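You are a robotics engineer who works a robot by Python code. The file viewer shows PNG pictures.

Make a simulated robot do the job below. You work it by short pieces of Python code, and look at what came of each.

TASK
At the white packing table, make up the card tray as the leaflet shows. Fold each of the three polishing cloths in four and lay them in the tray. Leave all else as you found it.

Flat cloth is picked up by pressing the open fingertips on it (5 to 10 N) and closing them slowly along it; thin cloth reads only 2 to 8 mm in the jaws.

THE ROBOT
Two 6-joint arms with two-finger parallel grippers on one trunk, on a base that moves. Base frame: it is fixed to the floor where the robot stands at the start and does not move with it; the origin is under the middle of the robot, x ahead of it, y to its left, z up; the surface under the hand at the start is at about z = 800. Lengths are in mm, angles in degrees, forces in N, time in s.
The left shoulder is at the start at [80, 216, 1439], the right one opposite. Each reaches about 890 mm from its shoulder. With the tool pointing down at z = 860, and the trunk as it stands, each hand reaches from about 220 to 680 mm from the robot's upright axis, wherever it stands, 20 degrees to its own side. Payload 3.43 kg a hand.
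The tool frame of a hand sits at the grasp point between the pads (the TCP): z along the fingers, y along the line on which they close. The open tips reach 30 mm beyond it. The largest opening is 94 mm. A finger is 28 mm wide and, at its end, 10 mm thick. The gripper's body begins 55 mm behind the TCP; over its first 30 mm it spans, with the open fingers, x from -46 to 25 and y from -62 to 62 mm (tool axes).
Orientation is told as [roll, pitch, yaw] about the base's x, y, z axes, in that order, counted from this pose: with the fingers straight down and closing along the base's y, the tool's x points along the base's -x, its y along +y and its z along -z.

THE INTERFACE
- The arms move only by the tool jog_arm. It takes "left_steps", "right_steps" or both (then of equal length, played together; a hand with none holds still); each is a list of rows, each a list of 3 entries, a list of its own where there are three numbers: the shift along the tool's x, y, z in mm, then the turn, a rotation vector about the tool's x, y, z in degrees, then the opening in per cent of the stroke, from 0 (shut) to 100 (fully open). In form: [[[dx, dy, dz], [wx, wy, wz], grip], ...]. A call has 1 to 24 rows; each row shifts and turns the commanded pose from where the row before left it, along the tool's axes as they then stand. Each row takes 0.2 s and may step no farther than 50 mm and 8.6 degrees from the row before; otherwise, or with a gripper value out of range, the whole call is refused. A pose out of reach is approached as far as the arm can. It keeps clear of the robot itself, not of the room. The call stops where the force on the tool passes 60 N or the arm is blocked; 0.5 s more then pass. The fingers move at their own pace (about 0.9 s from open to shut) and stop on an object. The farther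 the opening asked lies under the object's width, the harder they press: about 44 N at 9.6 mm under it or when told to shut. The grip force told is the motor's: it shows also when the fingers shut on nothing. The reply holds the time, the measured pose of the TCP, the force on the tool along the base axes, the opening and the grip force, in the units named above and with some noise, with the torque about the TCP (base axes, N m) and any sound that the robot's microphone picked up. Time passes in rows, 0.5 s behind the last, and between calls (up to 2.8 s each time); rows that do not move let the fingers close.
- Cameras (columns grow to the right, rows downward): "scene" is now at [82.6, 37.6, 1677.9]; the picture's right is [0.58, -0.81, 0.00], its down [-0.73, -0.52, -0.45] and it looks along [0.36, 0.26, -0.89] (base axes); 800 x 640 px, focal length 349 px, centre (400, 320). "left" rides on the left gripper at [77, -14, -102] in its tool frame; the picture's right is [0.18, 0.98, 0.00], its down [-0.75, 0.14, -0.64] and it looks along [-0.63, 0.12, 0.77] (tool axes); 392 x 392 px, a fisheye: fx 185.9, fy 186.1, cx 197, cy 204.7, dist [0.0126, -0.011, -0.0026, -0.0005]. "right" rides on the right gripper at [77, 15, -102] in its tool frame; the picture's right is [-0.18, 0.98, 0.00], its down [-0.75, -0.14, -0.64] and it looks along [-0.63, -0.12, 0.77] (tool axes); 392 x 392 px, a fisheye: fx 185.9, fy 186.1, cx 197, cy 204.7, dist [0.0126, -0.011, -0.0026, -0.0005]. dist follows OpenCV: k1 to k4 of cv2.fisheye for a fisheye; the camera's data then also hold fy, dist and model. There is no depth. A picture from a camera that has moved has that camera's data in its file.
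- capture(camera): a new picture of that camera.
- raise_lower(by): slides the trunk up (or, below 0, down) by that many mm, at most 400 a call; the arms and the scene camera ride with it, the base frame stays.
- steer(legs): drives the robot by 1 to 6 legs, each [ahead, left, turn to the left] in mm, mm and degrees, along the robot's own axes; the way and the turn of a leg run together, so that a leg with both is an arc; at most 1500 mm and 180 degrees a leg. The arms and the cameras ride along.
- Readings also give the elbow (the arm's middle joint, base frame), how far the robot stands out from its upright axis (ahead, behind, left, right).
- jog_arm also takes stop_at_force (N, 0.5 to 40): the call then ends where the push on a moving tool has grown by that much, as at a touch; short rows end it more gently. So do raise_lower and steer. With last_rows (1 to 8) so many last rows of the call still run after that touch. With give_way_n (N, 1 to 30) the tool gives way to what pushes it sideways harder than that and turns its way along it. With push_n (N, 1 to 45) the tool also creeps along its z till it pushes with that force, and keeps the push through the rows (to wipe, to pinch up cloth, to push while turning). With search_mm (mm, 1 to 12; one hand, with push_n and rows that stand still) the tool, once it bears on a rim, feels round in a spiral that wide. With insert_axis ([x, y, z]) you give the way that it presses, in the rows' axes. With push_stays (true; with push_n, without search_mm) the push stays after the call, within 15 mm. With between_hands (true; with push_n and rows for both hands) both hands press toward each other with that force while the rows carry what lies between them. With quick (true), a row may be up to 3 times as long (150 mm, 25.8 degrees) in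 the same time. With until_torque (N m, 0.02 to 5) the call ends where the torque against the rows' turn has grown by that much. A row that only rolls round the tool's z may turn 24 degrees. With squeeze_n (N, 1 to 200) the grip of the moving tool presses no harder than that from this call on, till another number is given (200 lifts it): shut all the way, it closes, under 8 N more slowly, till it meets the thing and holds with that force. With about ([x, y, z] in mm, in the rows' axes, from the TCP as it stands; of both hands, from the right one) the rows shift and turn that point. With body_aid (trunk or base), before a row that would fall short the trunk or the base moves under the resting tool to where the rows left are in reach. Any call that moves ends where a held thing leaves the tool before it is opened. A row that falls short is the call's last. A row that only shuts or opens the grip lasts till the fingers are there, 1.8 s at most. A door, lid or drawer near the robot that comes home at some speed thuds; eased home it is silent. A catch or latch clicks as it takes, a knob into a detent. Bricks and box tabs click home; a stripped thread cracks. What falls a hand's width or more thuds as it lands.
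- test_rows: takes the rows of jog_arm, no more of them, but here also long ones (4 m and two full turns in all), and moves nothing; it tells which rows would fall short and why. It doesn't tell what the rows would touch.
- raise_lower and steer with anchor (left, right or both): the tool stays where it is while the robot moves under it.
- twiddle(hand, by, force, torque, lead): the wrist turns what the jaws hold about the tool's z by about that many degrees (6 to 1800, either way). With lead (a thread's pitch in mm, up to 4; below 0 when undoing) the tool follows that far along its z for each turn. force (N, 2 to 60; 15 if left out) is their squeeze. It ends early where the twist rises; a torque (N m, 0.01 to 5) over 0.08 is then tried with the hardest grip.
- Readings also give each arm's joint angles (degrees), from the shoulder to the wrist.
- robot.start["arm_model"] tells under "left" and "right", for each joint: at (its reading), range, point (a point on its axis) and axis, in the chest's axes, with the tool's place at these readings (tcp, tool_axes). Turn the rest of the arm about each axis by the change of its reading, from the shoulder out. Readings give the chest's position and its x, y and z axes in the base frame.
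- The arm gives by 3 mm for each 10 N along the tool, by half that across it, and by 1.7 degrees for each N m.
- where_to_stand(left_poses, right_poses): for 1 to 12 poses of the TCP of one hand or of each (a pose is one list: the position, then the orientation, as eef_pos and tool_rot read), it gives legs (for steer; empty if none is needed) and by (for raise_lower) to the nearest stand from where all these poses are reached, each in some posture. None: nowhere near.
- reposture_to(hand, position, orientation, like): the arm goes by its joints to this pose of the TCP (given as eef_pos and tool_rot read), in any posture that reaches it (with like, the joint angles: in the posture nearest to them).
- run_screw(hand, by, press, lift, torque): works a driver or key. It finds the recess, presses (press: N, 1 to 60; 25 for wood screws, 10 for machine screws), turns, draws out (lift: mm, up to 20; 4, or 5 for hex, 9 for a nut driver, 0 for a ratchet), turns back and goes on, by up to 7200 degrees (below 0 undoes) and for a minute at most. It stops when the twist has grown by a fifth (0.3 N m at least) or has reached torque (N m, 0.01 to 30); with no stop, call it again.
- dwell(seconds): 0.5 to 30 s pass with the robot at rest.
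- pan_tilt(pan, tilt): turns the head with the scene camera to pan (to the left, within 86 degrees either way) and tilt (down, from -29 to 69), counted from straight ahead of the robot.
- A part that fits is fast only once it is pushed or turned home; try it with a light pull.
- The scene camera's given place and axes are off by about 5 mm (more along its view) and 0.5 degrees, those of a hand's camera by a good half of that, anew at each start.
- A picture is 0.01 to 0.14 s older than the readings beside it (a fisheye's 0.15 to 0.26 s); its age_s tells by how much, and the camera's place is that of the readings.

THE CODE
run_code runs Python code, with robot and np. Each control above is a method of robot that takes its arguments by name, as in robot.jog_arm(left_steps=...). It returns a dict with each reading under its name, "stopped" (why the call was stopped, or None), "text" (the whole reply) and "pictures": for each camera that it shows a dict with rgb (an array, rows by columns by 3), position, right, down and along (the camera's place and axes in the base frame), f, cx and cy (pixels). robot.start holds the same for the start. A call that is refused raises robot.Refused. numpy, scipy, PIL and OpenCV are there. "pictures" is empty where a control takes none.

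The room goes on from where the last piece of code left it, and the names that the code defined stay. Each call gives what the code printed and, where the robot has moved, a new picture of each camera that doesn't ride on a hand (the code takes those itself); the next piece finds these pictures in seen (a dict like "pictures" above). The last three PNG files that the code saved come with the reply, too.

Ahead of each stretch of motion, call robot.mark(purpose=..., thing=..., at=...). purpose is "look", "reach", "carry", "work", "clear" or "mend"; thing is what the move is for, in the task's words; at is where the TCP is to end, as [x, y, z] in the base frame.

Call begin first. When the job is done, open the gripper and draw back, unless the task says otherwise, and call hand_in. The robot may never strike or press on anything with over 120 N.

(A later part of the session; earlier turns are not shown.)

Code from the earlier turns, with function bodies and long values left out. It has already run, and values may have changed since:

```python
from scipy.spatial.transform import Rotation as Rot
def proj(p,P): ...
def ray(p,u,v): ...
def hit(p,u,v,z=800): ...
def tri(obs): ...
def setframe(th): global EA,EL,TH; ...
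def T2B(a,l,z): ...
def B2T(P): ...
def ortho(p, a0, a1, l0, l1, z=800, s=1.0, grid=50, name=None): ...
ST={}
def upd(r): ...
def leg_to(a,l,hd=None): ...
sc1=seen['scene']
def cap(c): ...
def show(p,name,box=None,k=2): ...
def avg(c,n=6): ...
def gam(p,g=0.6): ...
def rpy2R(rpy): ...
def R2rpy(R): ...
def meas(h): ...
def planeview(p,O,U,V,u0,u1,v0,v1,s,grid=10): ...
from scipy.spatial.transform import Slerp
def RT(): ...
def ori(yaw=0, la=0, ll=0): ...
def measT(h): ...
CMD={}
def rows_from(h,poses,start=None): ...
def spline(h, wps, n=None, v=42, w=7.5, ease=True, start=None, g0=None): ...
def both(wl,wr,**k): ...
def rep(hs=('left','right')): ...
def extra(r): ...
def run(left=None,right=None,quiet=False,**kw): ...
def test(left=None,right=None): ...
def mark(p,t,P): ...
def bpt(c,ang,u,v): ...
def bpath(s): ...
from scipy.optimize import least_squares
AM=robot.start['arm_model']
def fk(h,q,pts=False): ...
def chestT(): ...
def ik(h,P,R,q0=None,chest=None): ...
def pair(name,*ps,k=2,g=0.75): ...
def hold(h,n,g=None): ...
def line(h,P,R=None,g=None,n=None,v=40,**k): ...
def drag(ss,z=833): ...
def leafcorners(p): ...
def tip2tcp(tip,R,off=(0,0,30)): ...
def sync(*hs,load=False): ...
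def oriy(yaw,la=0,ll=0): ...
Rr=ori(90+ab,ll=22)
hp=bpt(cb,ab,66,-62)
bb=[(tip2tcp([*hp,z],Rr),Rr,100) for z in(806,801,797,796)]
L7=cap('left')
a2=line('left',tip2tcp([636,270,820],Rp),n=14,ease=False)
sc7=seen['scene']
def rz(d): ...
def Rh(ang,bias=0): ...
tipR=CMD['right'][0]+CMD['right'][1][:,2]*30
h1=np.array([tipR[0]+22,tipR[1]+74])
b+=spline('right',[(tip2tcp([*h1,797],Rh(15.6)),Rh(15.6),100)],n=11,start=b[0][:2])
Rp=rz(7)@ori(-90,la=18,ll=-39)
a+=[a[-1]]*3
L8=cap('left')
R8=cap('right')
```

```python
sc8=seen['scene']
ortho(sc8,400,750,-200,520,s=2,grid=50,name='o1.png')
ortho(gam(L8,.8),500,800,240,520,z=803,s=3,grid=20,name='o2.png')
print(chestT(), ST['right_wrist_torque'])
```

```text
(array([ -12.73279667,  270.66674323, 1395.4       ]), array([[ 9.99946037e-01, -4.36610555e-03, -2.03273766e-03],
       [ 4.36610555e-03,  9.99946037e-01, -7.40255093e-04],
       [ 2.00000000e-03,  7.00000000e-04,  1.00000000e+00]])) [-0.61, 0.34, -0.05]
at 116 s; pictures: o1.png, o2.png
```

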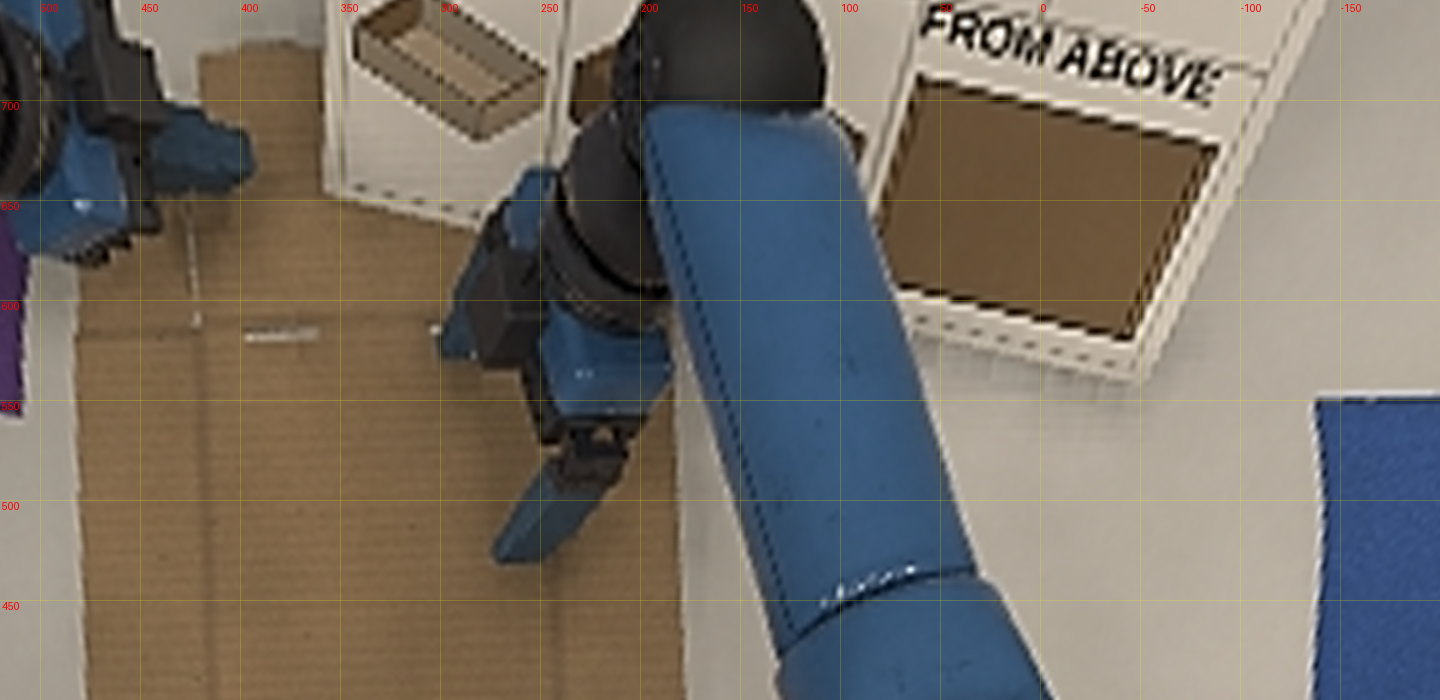

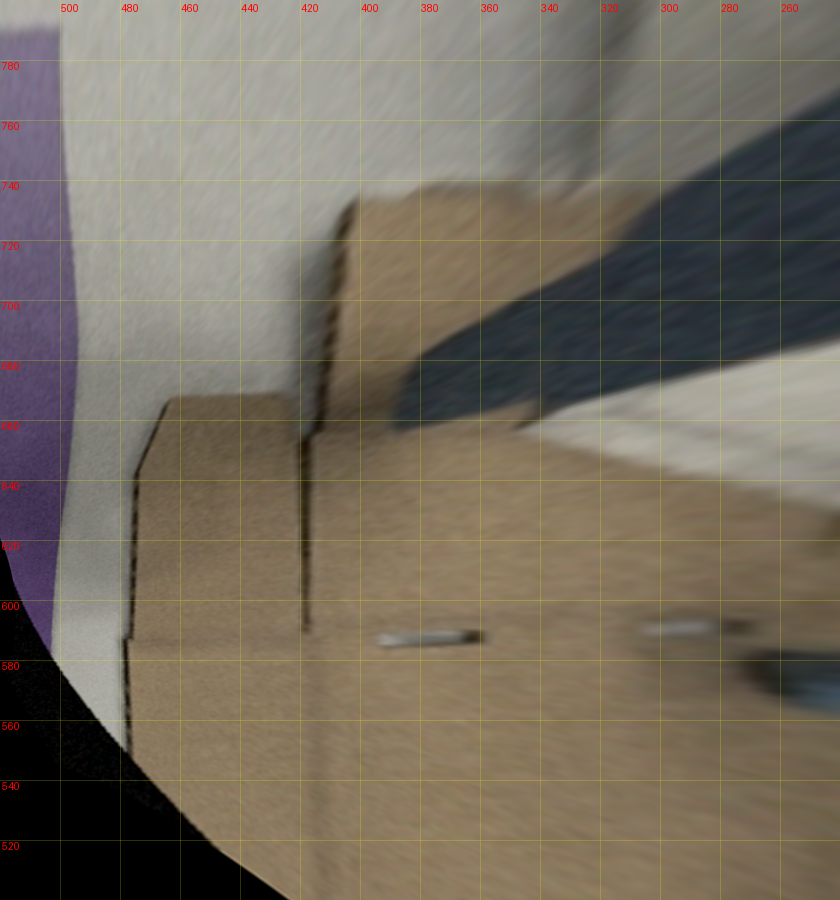

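```python
Pm,Rm=measT('right'); tipR=Pm+Rm[:,2]*30
Rr=Rh(15.6,1.0)
b=[(tip2tcp([tipR[0],tipR[1],z],Rr),Rr,100) for z in(794,791,789,789,789)]
a=line('left',tip2tcp([668,373,820],Rp),n=5)
run(a,b)
a=line('left',tip2tcp([669.5,337,820],Rp),n=12,ease=False)
run(a); rep(['right'])
L8=cap('left'); R8=cap('right'); pair('h.png',L8,R8)
```

```text
>> None ["left joints allow a turn about the tool's z of: [70.0, -270.0]", "right joints allow a turn about the tool's z of: [260.0, -80.0]"]
left P [657.3 391.2 841.6] cmd-meas [-0.  -0.8  0.4] z [ 0.36 -0.58 -0.73] F [1.5 0.7 0.3] w 0.0 gf 34.2 J [2.2, 31.9, 0.0, 43.2, 43.4, -59.6, -103.5]
right P [525.9 262.4 835.6] cmd-meas [ -0.4  -0.2 -18.8] z [-0.1   0.36 -0.93] F [-6.6 -0.9 37.1] w 94.1 gf 0.0 J [-15.0, 24.4, 0.0, 61.8, 22.3, -86.9, -91.7]
>> None ["left joints allow a turn about the tool's z of: [70.0, -270.0]"]
left P [663.  367.9 842.9] cmd-meas [ -4.2 -13.5  -0.9] z [ 0.37 -0.56 -0.74] F [ 5.5 29.2  1.3] w 0.0 gf 33.6 J [-1.0, 31.8, 0.0, 43.8, 41.5, -56.6, -99.4]
right P [528.1 256.2 835.6] cmd-meas [ -2.6   6.  -18.8] z [-0.09  0.34 -0.94] F [ -5.5 -22.3  39.4] w 93.8 gf 0.0 J [-14.8, 24.0, 0.0, 62.9, 20.6, -87.2, -90.6]
at 125 s; pictures: scene, h.png
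```

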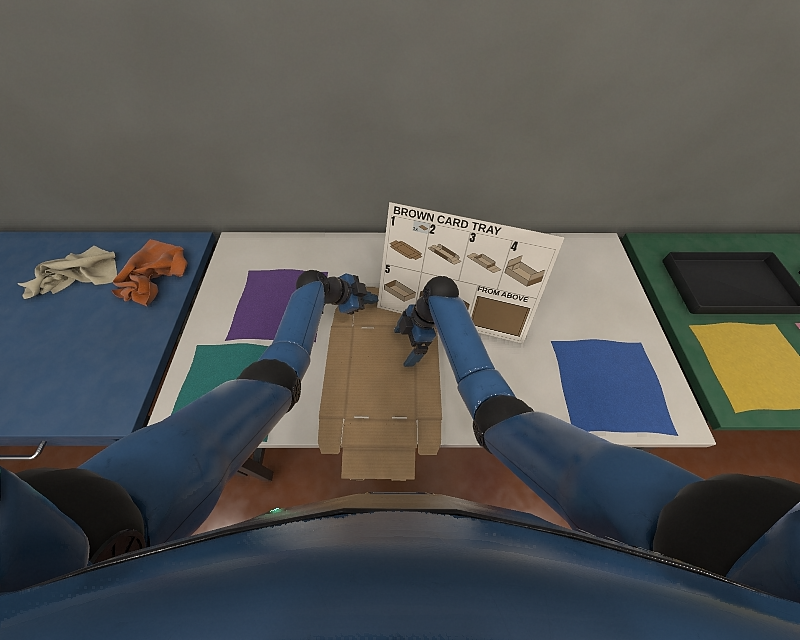

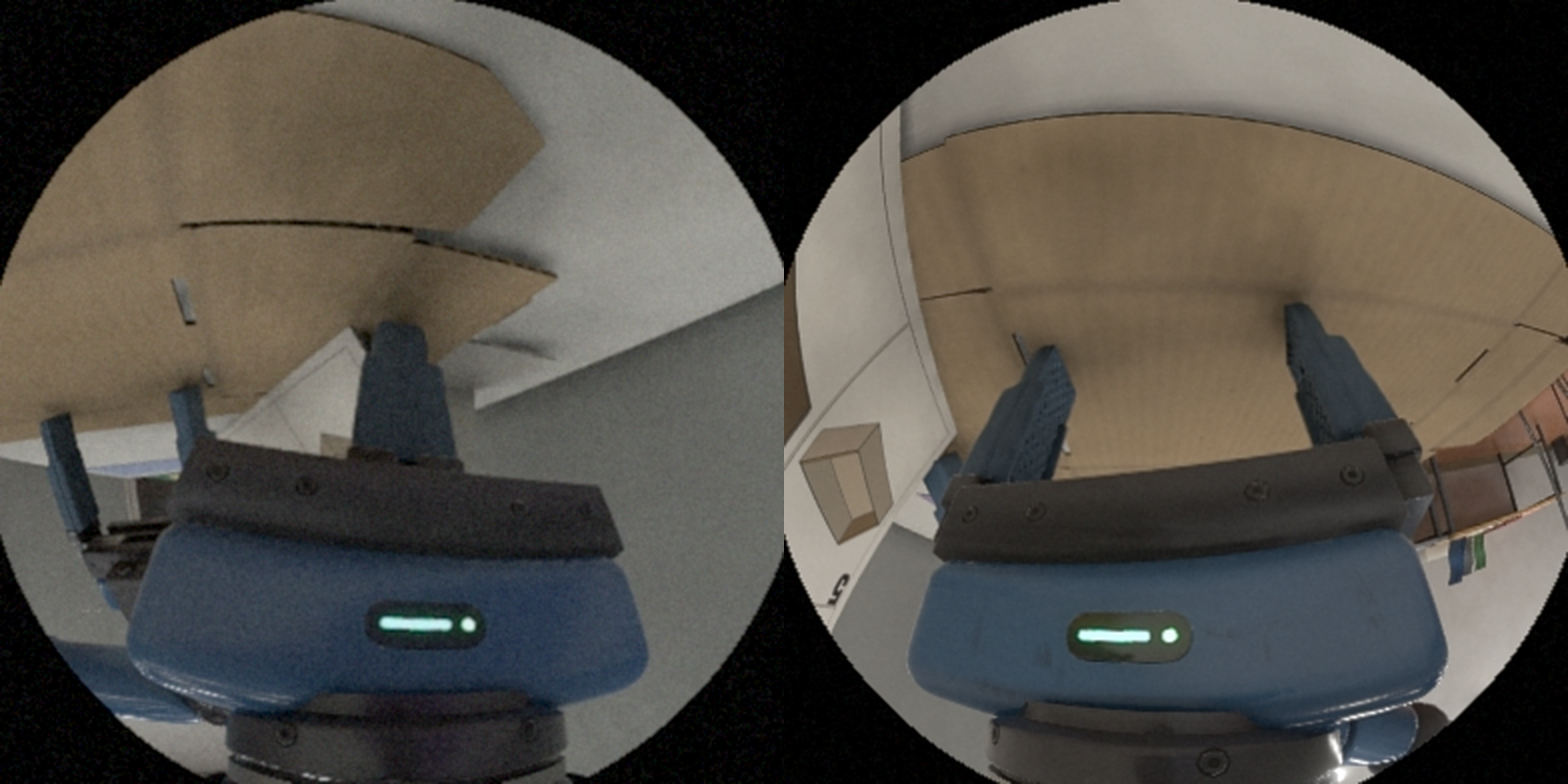

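```python
r=upd(robot.dwell(seconds=2)); rep()
L9=avg('left',4)
sc9=cap('scene')
ortho(sc9,450,780,-120,520,s=2.2,grid=50,name='o1.png')
ortho(gam(L9,.8),520,780,240,500,z=804,s=4,grid=20,name='o2.png')
show(gam(L9,.8),'left.png',(120,90,300,210),8)
```

```text
left P [663.2 366.2 842.9] cmd-meas [ -4.5 -11.9  -0.9] z [ 0.37 -0.56 -0.74] F [ 6.4 25.9  1. ] w 0.0 gf 34.0 J [-1.1, 31.9, 0.0, 43.7, 41.6, -56.5, -99.4]
right P [527.9 255.5 835.6] cmd-meas [ -2.5   6.6 -18.8] z [-0.09  0.34 -0.94] F [ -5.6 -22.8  38.9] w 94.1 gf 0.2 J [-14.8, 23.9, 0.0, 63.0, 20.6, -87.2, -90.5]
at 132 s; pictures: scene, o1.png, o2.png, left.png
```

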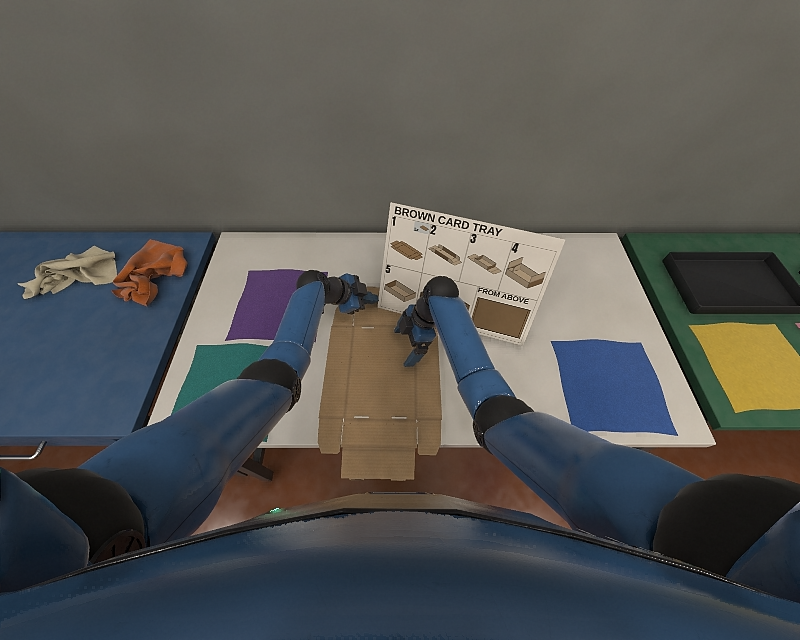

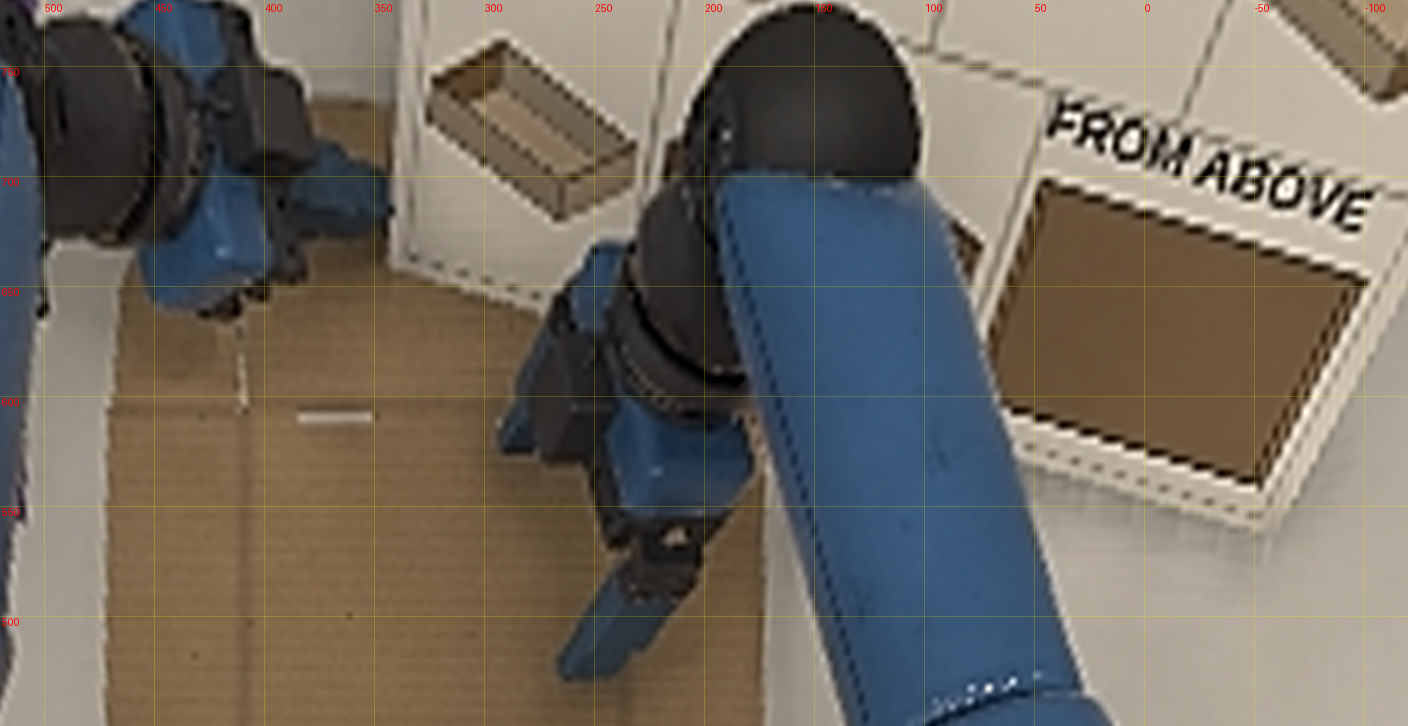

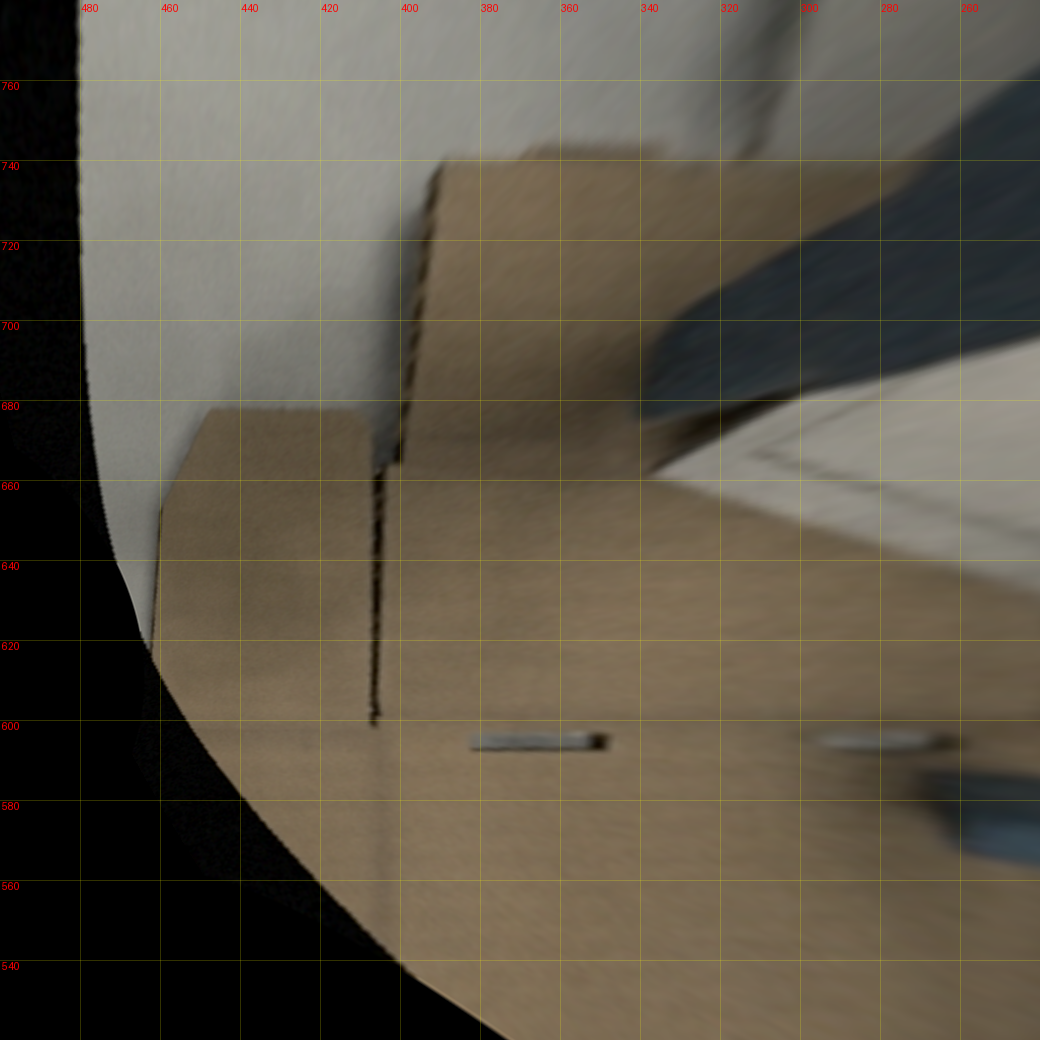

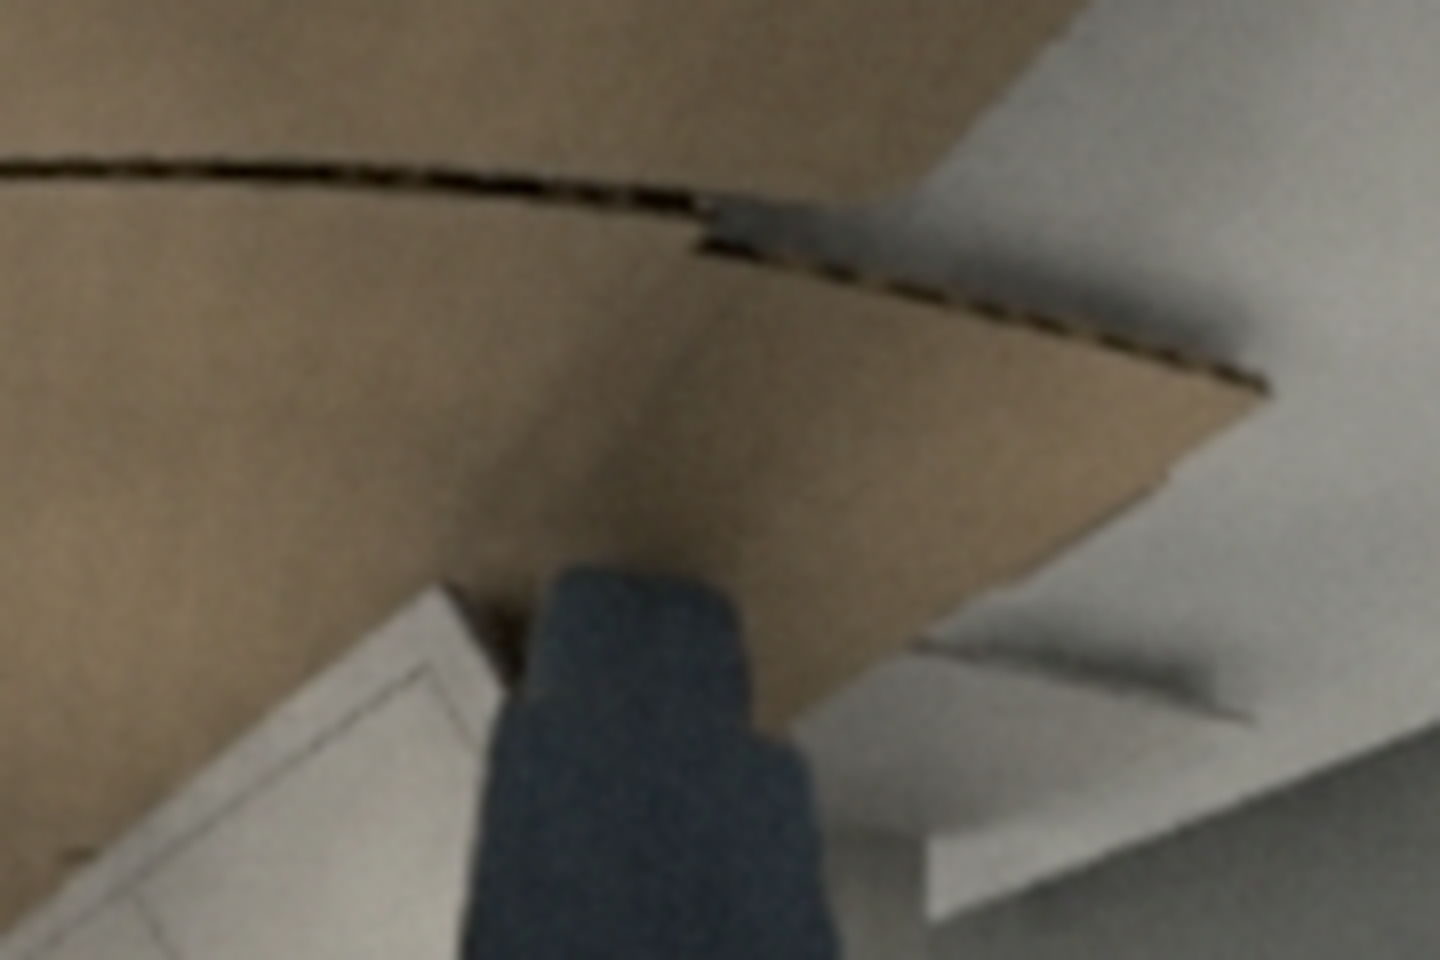

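```python
LEAN=np.radians(30.5)
def leafframe(corner,ang):
    t=np.radians(ang); nh=np.array([np.cos(t),np.sin(t),0]); eL=np.array([-np.sin(t),np.cos(t),0])
    e2=np.sin(LEAN)*nh+np.cos(LEAN)*np.array([0,0,1.]); nb=np.cos(LEAN)*nh-np.sin(LEAN)*np.array([0,0,1.])
    return np.array(corner,float),eL,e2,nb
def leafgrip(corner,ang,s,gam_,sg,ins=5,W=419):
    O,eL,e2,nb=leafframe(corner,ang); g=np.radians(gam_)
    z=np.cos(g)*eL-np.sin(g)*e2; y=sg*nb; x=np.cross(y,z)
    return O-eL*(W-ins)+e2*s, np.stack([x,y,z],1)
C=chestT()[0]; cor=[657,343,803]
import itertools,time
t0=time.time()
for s,g,sg,dz in itertools.product((80,160),(20,40,55),(-1,),(0,-80)):
    q=[0,30,0,50,60,-60,-90]; out=[]
    for ang in(-17,-35,-55,-75,-92):
        P,R=leafgrip(cor,ang,s,g,sg); q,e=ik('right',P,R,q0=q,chest=C+[0,0,dz]); out.append(f"{e:4.0f}"+str(q[[0,1,3,4,5,6]].round().astype(int).tolist()))
    print(s,g,sg,dz,*out)
print(time.time()-t0, leafgrip(cor,-17,80,40,-1))
```

```text
80 20 -1 0   42[34, 45, 12, 60, -94, -97]   49[40, 39, 2, 67, -97, -108]  127[44, 21, 2, 84, -100, -124]  155[-17, 3, 2, 164, -98, -146]  214[-29, 8, 2, 164, -93, -143]
80 20 -1 -80    9[33, 51, 12, 62, -103, -92]   90[39, 45, 2, 68, -106, -103]  179[42, 25, 2, 85, -109, -120]  211[-17, 5, 2, 164, -107, -146]  256[-30, 10, 2, 164, -102, -146]
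80 40 -1 0   32[29, 50, 12, 43, -93, -95]   61[35, 45, 2, 51, -95, -99]  151[40, 29, 2, 66, -96, -108]  192[-11, 4, 2, 152, -91, -139]  219[-35, 9, 2, 164, -83, -131]
80 40 -1 -80    2[29, 55, 12, 44, -103, -91]   98[34, 51, 2, 51, -105, -94]  198[38, 34, 2, 65, -106, -103]  248[-11, 5, 2, 151, -100, -138]  269[-35, 11, 2, 164, -93, -133]
80 55 -1 0   26[25, 52, 13, 31, -93, -93]   66[30, 49, 2, 38, -94, -92]  158[33, 35, 2, 51, -95, -93]  216[22, 12, 2, 93, -87, -114]  227[-40, 10, 2, 164, -76, -121]
80 55 -1 -80    0[25, 55, 18, 32, -106, -88]   25[30, 13, 90, 46, -115, -57]    0[29, -15, 122, 48, -109, -38]    0[-13, -40, 137, 29, -62, 3]    0[-73, -27, 131, -28, -69, 87]
160 20 -1 0   36[33, 52, 12, 62, -97, -91]   64[39, 47, 2, 68, -102, -101]  159[44, 29, 2, 82, -107, -116]  201[-11, 4, 2, 164, -107, -146]  240[-23, 6, 2, 164, -105, -147]
160 20 -1 -80    8[32, 57, 12, 64, -105, -86]  100[38, 53, 2, 69, -110, -95]  208[42, 34, 2, 83, -115, -110]  259[-11, 6, 2, 164, -115, -146]  290[-25, 9, 2, 164, -112, -149]
160 40 -1 0   31[29, 56, 12, 44, -98, -90]   71[35, 53, 2, 50, -101, -93]  175[40, 37, 2, 63, -104, -100]  239[31, 9, 2, 104, -101, -130]  258[-29, 7, 2, 164, -96, -135]
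160 40 -1 -80    7[29, 62, 12, 46, -106, -86]  102[34, 59, 2, 51, -110, -88]  218[38, 44, 2, 62, -114, -93]  294[27, 12, 2, 106, -110, -126]  311[-30, 9, 2, 164, -104, -137]
160 55 -1 0   28[25, 59, 12, 31, -98, -89]   71[30, 56, 2, 38, -101, -87]  178[33, 43, 2, 48, -104, -86]  256[32, 21, 2, 76, -99, -103]  273[-34, 7, 2, 164, -90, -126]
160 55 -1 -80    7[25, 65, 12, 33, -107, -86]   99[29, 63, 2, 38, -111, -83]  217[31, 50, 2, 47, -114, -79]  307[27, 28, 2, 73, -108, -92]  327[-35, 10, 2, 164, -99, -126]
1.1402537822723389 (array([574.78702227, -64.78135748, 871.93033284]), array([[-0.55974127, -0.82398006, -0.08801454],
       [-0.50102762,  0.25191599,  0.82795511],
       [-0.66004623,  0.50753836, -0.55384455]]))
at 132 s; pictures: none, as the robot has not moved
```

```python
def _geo(h):
    m=AM[h]; p=np.array(m['point']); S,E,W=p[1],p[3],p[5]
    def pol(d,az): return np.hypot(d[:2]@az,d[2]), np.degrees(np.arctan2(d[:2]@az,-d[2]))
    az=(W-S)[:2]/np.linalg.norm((W-S)[:2])
    l1,a1=pol(E-S,az); l2,a2=pol(W-E,az)
    return dict(S=S,l1=l1,l2=l2,o1=a1-m['at'][1],o2=a2-m['at'][1]-m['at'][3],lt=np.linalg.norm(np.array(m['tcp'])-W),sg=1 if h=='left' else -1)
GEO={h:_geo(h) for h in AM}; print(GEO)
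_ik=ik
def ik(h,P,R,q0=None,chest=None):
    C,CR=chestT()
    if chest is not None: C=np.array(chest,float)
    G=GEO[h]; Pc=CR.T@(np.asarray(P,float)-C); Rc=CR.T@R
    d=Pc-G['lt']*Rc[:,2]-G['S']; r=np.hypot(d[0],d[1]); D=np.hypot(r,d[2])
    az=np.degrees(np.arctan2(d[1],d[0]))
    cb=np.clip((D*D-G['l1']**2-G['l2']**2)/(2*G['l1']*G['l2']),-1,1); bend=np.arccos(cb)
    a1=np.degrees(np.arctan2(r,-d[2])-np.arctan2(G['l2']*np.sin(bend),G['l1']+G['l2']*np.cos(bend)))
    q=np.zeros(7); q[0]=G['sg']*az; q[1]=a1-G['o1']; q[3]=a1+np.degrees(bend)-G['o2']-q[1]
    qq=np.array(ST[h+'_joint angles'] if q0 is None else q0,float)
    best=None
    for w0 in (qq[4:],[0,-70,0],[50,-70,-80],[-50,-70,80],[50,-70,80],[-50,-70,-80]):
        def f(w):
            q[4:]=w; return Rot.from_matrix(fk(h,q)[1].T@Rc).as_rotvec()
        s=least_squares(f,np.array(w0,float),xtol=1e-4,ftol=1e-6)
        w=(s.x+180)%360-180
        if np.linalg.norm(s.fun)<1e-3 and w[1]<0: best=w; break
        if best is None: best=w
    q[4:]=best; rg=np.array(AM[h]['range'])
    viol=np.maximum(0,np.maximum(rg[:,0]-q,q-rg[:,1])); viol[2]=0
    return q, viol.sum()+max(0,D-(G['l1']+G['l2']-6))
print(ik('right',*measT('right')),ST['right_joint angles'])
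for s,g,dz in itertools.product((70,150),(20,40,55,70),(0,-80)):
    q=None; out=[]
    for ang in(-17,-40,-60,-78,-92):
        P,R=leafgrip(cor,ang,s,g,-1); q,e=ik('right',P,R,q0=q,chest=C+[0,0,dz]); out.append(f"|{e:3.0f}"+str(q[[0,1,3,4,5,6]].round().astype(int).tolist()).replace(' ',''))
    print(s,g,dz,*out)
```

```text
{'left': {'S': array([7.980e+01, 2.155e+02, 2.000e-01]), 'l1': np.float64(364.32201403535163), 'l2': np.float64(319.78455233293386), 'o1': np.float64(5.830913579001176), 'o2': np.float64(-6.626909659290902), 'lt': np.float64(205.00024390229393), 'sg': 1}, 'right': {'S': array([ 7.980e+01, -2.158e+02,  2.000e-01]), 'l1': np.float64(364.3191589841718), 'l2': np.float64(319.6961676387977), 'o1': np.float64(5.8494059704260835), 'o2': np.float64(-6.641065108244433), 'lt': np.float64(205.00002439024246), 'sg': -1}}
(array([-14.87222597,  23.9302343 ,   0.        ,  62.99401863,
        20.53192307, -87.11678793, -90.41743232]), np.float64(0.0)) [-14.8, 23.9, 0.0, 63.0, 20.6, -87.2, -90.5]
70 20 0 | 67[33,45,12,61,-102,-98] |  0[42,0,76,70,-97,-74] |  0[39,-32,101,77,-74,-74] |  0[-83,-37,103,-84,-57,139] |  0[-94,-16,92,-74,-82,135]
70 20 -80 | 19[33,50,12,62,-104,-93] |  0[42,-3,94,73,-102,-60] |  0[38,-36,119,74,-77,-62] |  0[-83,-42,121,-76,-59,125] |  0[-94,-19,109,-73,-86,121]
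70 40 0 | 52[29,49,12,44,-99,-96] |  0[36,3,82,54,-103,-67] |  0[31,-28,110,57,-81,-56] |  0[-52,-41,115,-37,-24,82] |  0[-85,-23,107,-56,-65,118]
70 40 -80 |  9[29,54,12,44,-103,-92] |  0[36,2,98,58,-111,-54] |  0[31,-30,125,56,-88,-45] |  0[-52,-45,131,-25,-34,68] |  0[-85,-24,122,-51,-74,106]
70 55 0 | 44[25,51,12,31,-98,-93] |  0[31,6,84,42,-109,-63] |  0[24,-23,112,45,-90,-45] |  0[-31,-39,120,19,-40,19] |  0[-73,-26,114,-33,-56,96]
70 55 -80 |  4[25,53,20,32,-106,-88] |  4[30,7,98,47,-119,-52] |  0[24,-23,127,46,-100,-34] |  0[-31,-41,136,15,-52,24] |  0[-73,-26,129,-29,-68,88]
70 70 0 | 39[21,53,12,18,-97,-91] |  0[24,10,84,30,-115,-61] |  0[17,-17,112,36,-101,-36] |  0[-21,-32,122,28,-65,8] |  0[-59,-25,118,-5,-57,68]
70 70 -80 |  2[21,53,25,19,-109,-87] | 12[24,11,97,35,-127,-52] |  0[17,-16,125,38,-112,-27] |  0[-21,-32,136,25,-78,15] |  0[-59,-24,132,-4,-72,67]
150 20 0 | 58[32,51,12,62,-104,-92] |  0[42,4,84,72,-101,-63] |  0[44,-29,113,73,-82,-62] |  0[-68,-47,120,-82,-44,129] |  0[-96,-25,111,-73,-86,125]
150 20 -80 | 17[32,56,12,64,-106,-87] |  0[41,4,99,75,-105,-49] |  0[44,-31,129,72,-87,-48] |  0[-68,-51,136,-71,-46,113] |  0[-96,-25,126,-72,-91,112]
150 40 0 | 49[29,55,12,45,-103,-91] |  0[36,9,88,57,-110,-57] |  0[37,-24,120,56,-93,-47] |  0[-24,-48,130,20,-28,14] |  0[-85,-31,124,-52,-70,110]
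150 40 -80 | 14[29,61,12,46,-107,-86] |  2[36,10,100,62,-117,-44] |  0[37,-22,133,58,-101,-34] |  0[-24,-50,145,14,-40,20] |  0[-85,-30,138,-49,-80,98]
150 55 0 | 45[25,58,12,32,-103,-90] |  2[31,13,88,45,-117,-56] |  0[30,-18,121,46,-103,-38] |  0[-9,-42,134,31,-58,-1] |  0[-69,-33,131,-28,-61,87]
150 55 -80 | 14[25,64,12,33,-108,-86] | 11[31,15,99,51,-126,-44] |  0[30,-14,133,50,-114,-26] |  1[-9,-41,148,28,-71,7] |  0[-69,-31,144,-25,-76,79]
150 70 0 | 43[21,60,12,19,-103,-89] |  9[26,17,87,33,-124,-56] |  0[23,-11,119,38,-115,-33] |  0[-5,-33,134,31,-83,1] |  0[-52,-31,133,0,-67,60]
150 70 -80 | 14[21,66,12,19,-109,-87] | 20[26,20,97,39,-135,-46] | 11[23,-7,130,44,-126,-21] |  0[-5,-29,147,31,-97,9] |  0[-52,-27,146,0,-83,60]
at 132 s; pictures: none, as the robot has not moved
```

```python
tipR=CMD['right'][0]+CMD['right'][1][:,2]*30; print(tipR)
Rr=Rh(15.6,0.3)
mark('mend','leaflet',tip2tcp([tipR[0]-52,tipR[1],808],Rr))
b=[(tip2tcp([tipR[0],tipR[1],z],Rr),Rr,100) for z in(790,792,795,797)]
b+=spline('right',[(tip2tcp([tipR[0]-54,tipR[1],797],Rr),Rr,100)],n=9,start=b[-1][:2])
a=spline('left',[(tip2tcp([666,372,822],Rp),Rp,0)],n=3)
a+=spline('left',[(tip2tcp([640,410,840],Rp),Rp,100),([520,470,872],ori(-90,ll=-20),100),([420,450,868],ori(-90,ll=-8),100)],n=10,start=a[-1][:2],g0=0)
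t=robot.test_rows(left_steps=rows_from('left',a),right_steps=rows_from('right',b)); print(extra(t))
if 'every row is in reach' in t['text']:
    run(a,b)
    sc9=cap('scene'); ortho(sc9,150,750,-200,520,s=1.8,grid=50,name='o1.png')
```

```text
[521.9633023  272.86145672 789.        ]
['every row is in reach']
>> None ["left joints allow a turn about the tool's z of: [80.0, -250.0]", "right joints allow a turn about the tool's z of: [260.0, -80.0]"]
left P [420.9 451.  869.1] cmd-meas [-0.9 -1.  -1.1] z [ 0.   -0.14 -0.99] F [ 0.9  1.3 -1. ] w 93.8 gf 0.0 J [-1.6, -0.3, 0.0, 104.0, 8.1, -103.2, -86.7]
right P [476.4 262.3 836.1] cmd-meas [ -5.3  -0.2 -11.3] z [-0.1   0.36 -0.93] F [ 6.6 -1.7 19.4] w 93.8 gf 0.1 J [-16.9, 14.8, 0.0, 76.8, 21.9, -90.7, -88.2]
at 137 s; pictures: scene, o1.png
```

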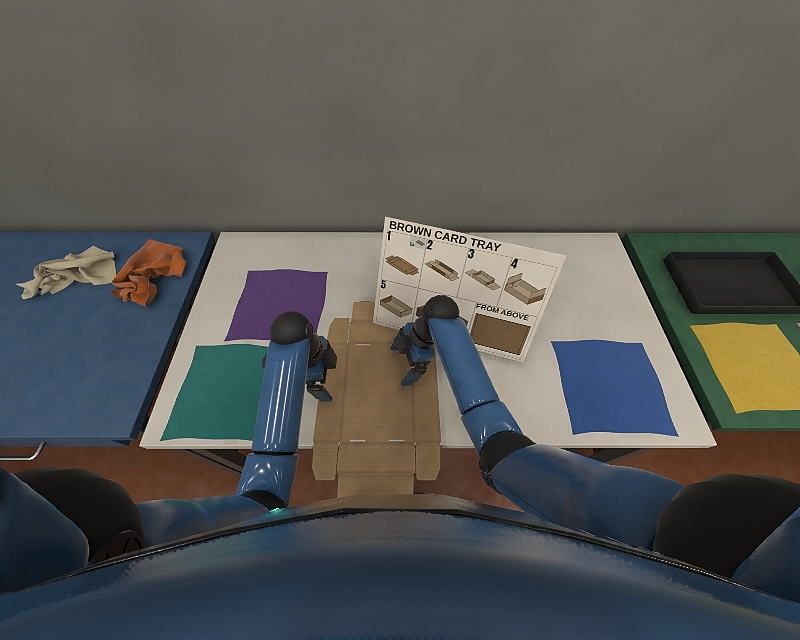

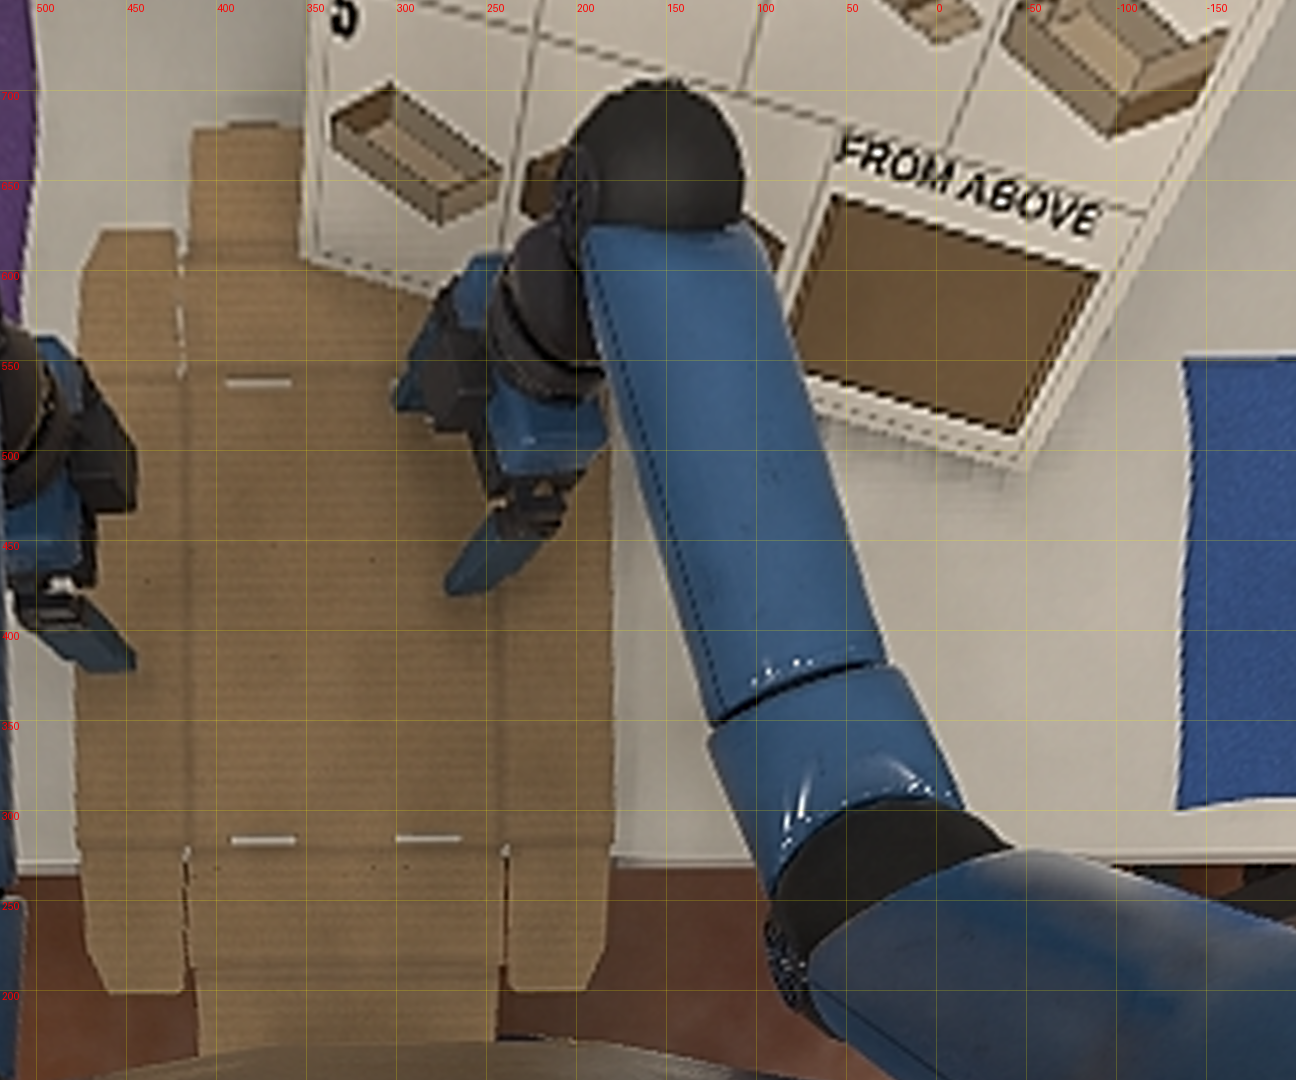

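```python
def fitleaf(p,px,x0):
    def pts(x):
        R=Rot.from_euler('xyz',[x[3],x[4],x[5]],degrees=True).as_matrix()
        L=np.array([[0,0,0],[0,-420,0],[0,-420,297],[0,0,297]],float)
        return np.array(x[:3])+L@R.T
    def f(x):
        Q=pts(x); return np.r_[(proj(p,np.array([T2B(*q) for q in Q]))-np.array(px)).ravel(),(Q[1,2]-802)*0.5,(Q[0,2]-803)*0.3]
    s=least_squares(f,x0); return s.x.round(1),pts(s.x).round(1),np.abs(s.fun).max().round(1)
show(sc9,'leaf.png',(360,200,580,375),6)
print(fitleaf(sc9,[(373,322),(527.5,363),(565,255),(385,217)],[606,352,803,0,30,-16]))
print(fitleaf(sc1,[(392,297.5),(528.3,319.7),(560.2,218),(400.8,196.3)],[727,301,803,0,30,-11]))
```

```text
(array([ 6.036e+02,  3.502e+02,  8.014e+02, -4.000e-01,  2.900e+01,
       -1.660e+01]), array([[ 603.6,  350.2,  801.4],
       [ 485. ,  -52.7,  803.7],
       [ 623.7,  -92. , 1063.4],
       [ 742.4,  310.8, 1061. ]]), np.float64(3.0))
(array([ 7.257e+02,  3.039e+02,  8.034e+02,  2.000e-01,  3.120e+01,
       -1.070e+01]), array([[ 725.7,  303.9,  803.4],
       [ 646.8, -108.6,  802.2],
       [ 797.7, -138.2, 1056.3],
       [ 876.5,  274.4, 1057.6]]), np.float64(0.8))
at 137 s; pictures: leaf.png
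```

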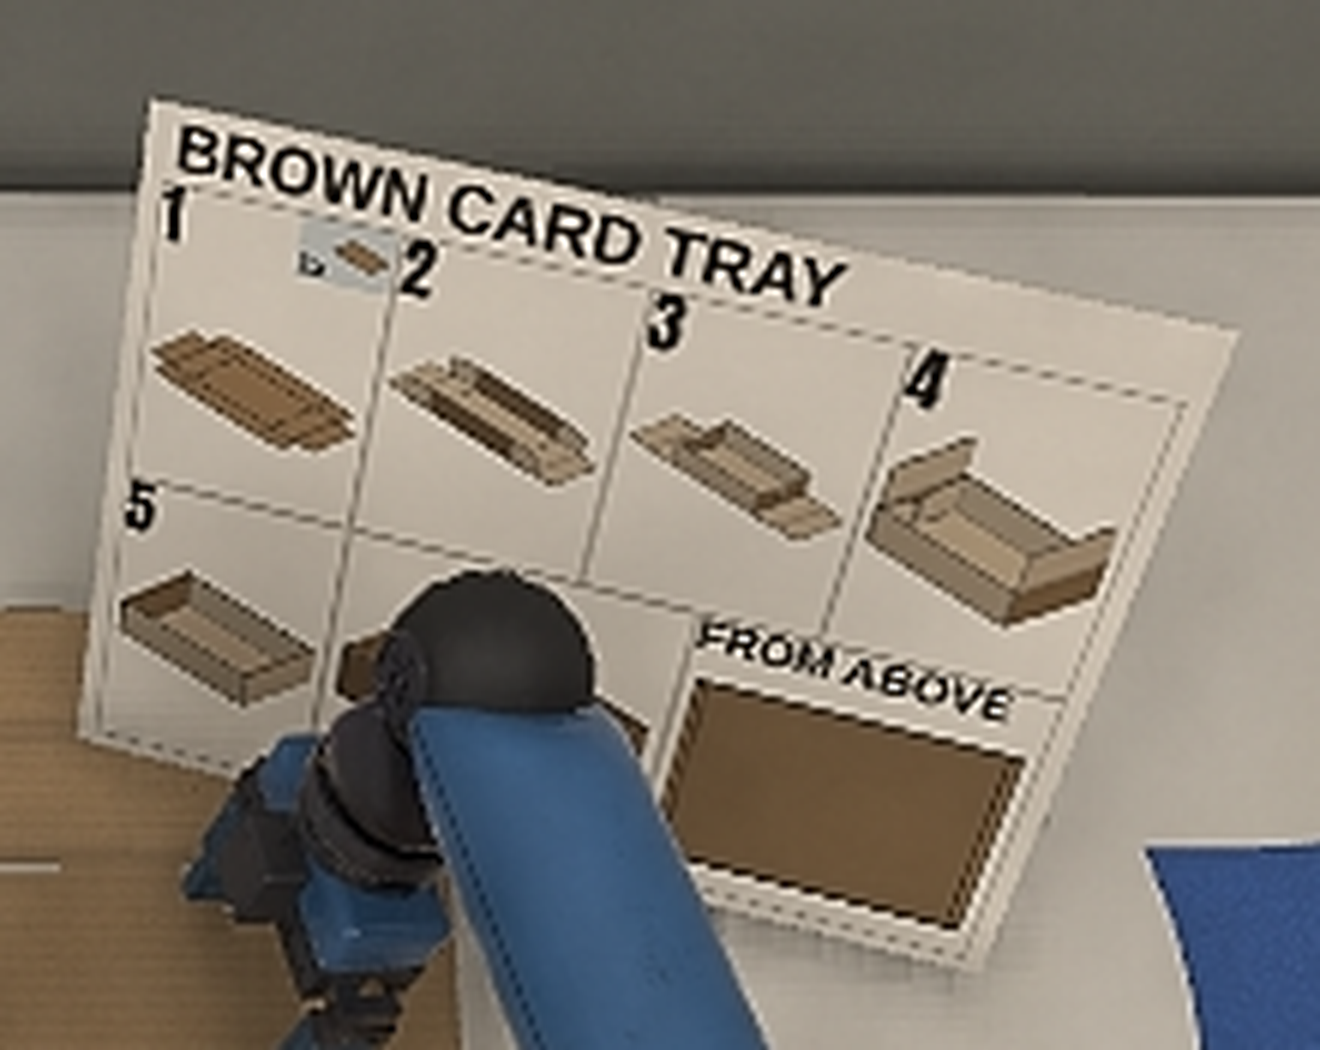

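```python
x,Q,e=fitleaf(sc9,[(372.8,322.5),(522.5,361.5),(566.2,254.8),(384.7,216)],[606,352,803,0,30,-16]); print(x,Q,e)
LEAN=np.radians(29.5); cor=np.array([606,351.5,802.5]); la0=-16.5; S_,G_=66,42
cb=np.array([410.,329.]); ab=0.6
def lpin(d,z=833,u=-60,v=58):
    p0=bpt(cb,ab,u,v); t=np.radians(d); Rm=np.array([[np.cos(t),-np.sin(t)],[np.sin(t),np.cos(t)]])
    p=cor[:2]+Rm@(p0-cor[:2]); return np.array([*p,z]),ori(-90+ab+d),100
Pg,Rg=leafgrip(cor,la0,S_,G_,-1,ins=6); print(Pg,Rg[:,2])
for ang in(-16.5,-30,-45,-58,-70): print(ang,ik('right',*leafgrip(cor,ang,S_,G_,-1,ins=6)))
for d in(0,20,38): print(d,lpin(d)[0].round(),ik('left',*lpin(d)[:2]))
Ppre=Pg-Rg[:,2]*62
print(Ppre,ik('right',Ppre,Rg))
PR=CMD['right'][0].copy(); Rm1=Slerp([0,1],Rot.from_matrix([CMD['right'][1],Rg]))
b=spline('right',[(PR+[-8,-10,30],Rm1(0.03).as_matrix(),50),([415,110,890],Rm1(0.3).as_matrix(),50),([420,-70,895],Rm1(0.65).as_matrix(),50),([480,-112,895],Rm1(0.9).as_matrix(),50),(Ppre,Rg,50)])
a=spline('left',[(lpin(0,850)[0]+[8,8,0],ori(-90),100),lpin(0,836)],n=len(b)-4)+[lpin(0,z) for z in(832,828,825,824)]
sw=np.linspace(0,1,6)[1:]
b2=[(Pg,Rg,50)]+[(*leafgrip(cor,la0-41.5*s,S_,G_,-1,ins=6),0) for s in sw]
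a2=[a[-1]]+[lpin(36*s,824) for s in sw]
t=robot.test_rows(left_steps=rows_from('left',a+a2),right_steps=rows_from('right',b+b2)); print(len(b),extra(t))
```

```text
[ 6.059e+02  3.533e+02  8.040e+02  3.000e-01  2.840e+01 -1.620e+01] [[ 605.9  353.3  804. ]
 [ 487.6  -49.6  802.2]
 [ 622.7  -90.5 1063.5]
 [ 741.1  312.5 1065.3]] 0.5
[519.86326084 -53.72303641 859.94347593] [-0.10486242  0.80612375 -0.58238163]
-16.5 (array([ 30.51164158,  46.79283979,   0.        ,  12.49047108,
        40.4335985 , -97.4817884 , -99.33668436]), np.float64(8.783226296501766))
-30 (array([  35.93295145,   11.13421847,    0.        ,   73.19066499,
         48.75450366, -110.02878649,  -75.64073203]), np.float64(0.0))
-45 (array([  40.4625226 ,  -12.73715134,    0.        ,   99.50525783,
         52.13214775, -103.51015516,  -66.74824086]), np.float64(0.0))
-58 (array([ 39.31108578, -32.77007085,   0.        , 112.76441954,
        54.07876679, -88.20517262, -63.69396636]), np.float64(0.0))
-70 (array([-11.27643047, -47.97584891,   0.        , 117.41111397,
        54.99606085, -32.12532705, -33.39909121]), np.float64(0.0))
0 [349. 386. 833.] (array([-2.00030302e+01, -9.07716737e+00,  0.00000000e+00,  1.06742981e+02,
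        2.94400445e-02, -9.77269072e+01, -6.96469325e+01]), np.float64(0.0))
20 [353. 297. 833.] (array([-3.40672190e+01, -2.15435923e+00,  0.00000000e+00,  9.97910990e+01,
        4.25794058e-02, -9.76891764e+01, -3.55810091e+01]), np.float64(0.0))
38 [382. 221. 833.] (array([-4.05283822e+01,  8.86227519e+00,  0.00000000e+00,  8.67701523e+01,
        4.76678256e-02, -9.56798740e+01, -1.11208371e+01]), np.float64(0.0))
[ 526.36473103 -103.70270906  896.05113728] (array([  34.46665264,   50.78930361,    0.        ,   12.49047108,
         38.50672524, -102.77097786,  -99.47777986]), np.float64(14.15748274573673))
13 ['right hand would fall short: row 6, 7, 8, 9, 10, 11, 12, 13, 14, 18, 19 (row 6: joint 5 at its end (1 is at the shoulder); short by 5.0 mm and 0.0 degrees; the last pose is in reach with the trunk moved by -650.0 mm; with body_aid the robot looks for a place from which the rows are in reach)']
at 139 s; pictures: scene
```

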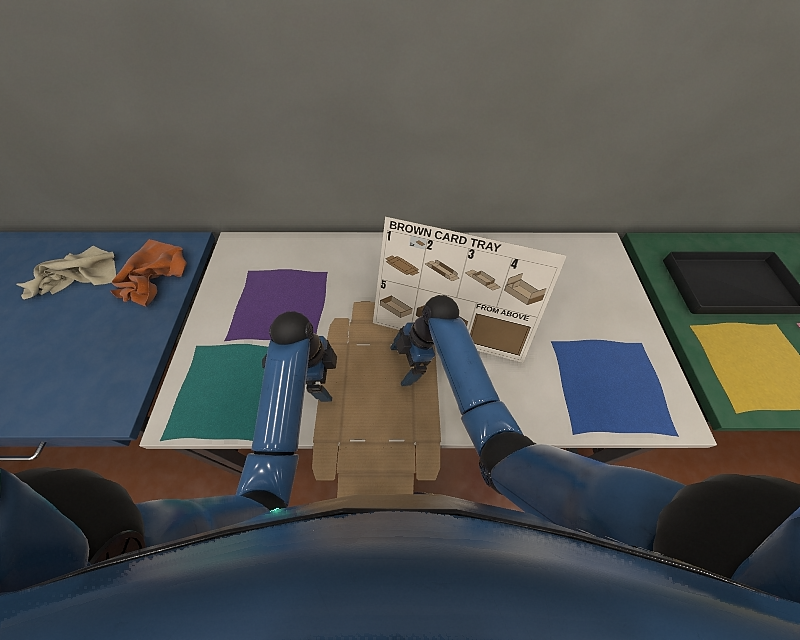

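```python
def t1(h,P,R,via=None):
    ps=(via or [])+[(P,R,50)]
    t=robot.test_rows(**{h+'_steps':rows_from(h,ps)}); return extra(t)
via=[(np.array([420,110,890.]),Rm1(0.3).as_matrix(),50)]
for g in(42,55):
  for ang in(-42,-50,-58):
    print(g,ang,t1('right',*leafgrip(cor,ang,S_,g,-1,ins=6),via=via+[(*leafgrip(cor,-36,S_,g,-1,ins=6),50)]))
```

```text
42 -42 ['every row is in reach']
42 -50 ["right hand would fall short: row 3 (row 3: the arm would meet the robot's body; short by 28.0 mm and 4.0 degrees; the last pose is in reach with the trunk moved by -600.0 mm; with body_aid the robot looks for a place from which the rows are in reach)"]
42 -58 ["right hand would fall short: row 3 (row 3: the arm would meet the robot's body; short by 84.0 mm and 12.0 degrees; the last pose is in reach with the trunk moved by -650.0 mm; with body_aid the robot looks for a place from which the rows are in reach)"]
55 -42 ['every row is in reach']
55 -50 ["right hand would fall short: row 3 (row 3: the arm would meet the robot's body; short by 6.0 mm and 1.0 degrees; the last pose is in reach with the trunk moved by 50.0 mm; with body_aid the robot looks for a place from which the rows are in reach)"]
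55 -58 ["right hand would fall short: row 3 (row 3: the arm would meet the robot's body; short by 59.0 mm and 9.0 degrees; no clear posture reaches the last pose from here; it does with the base -71.0 mm ahead and 71.0 to the left; it does with the tool turned by [-15.0, -4.0, 0.0] degrees about the base axes; with body_aid the robot looks for a place from which the rows are in reach)"]
at 144 s; pictures: scene
```

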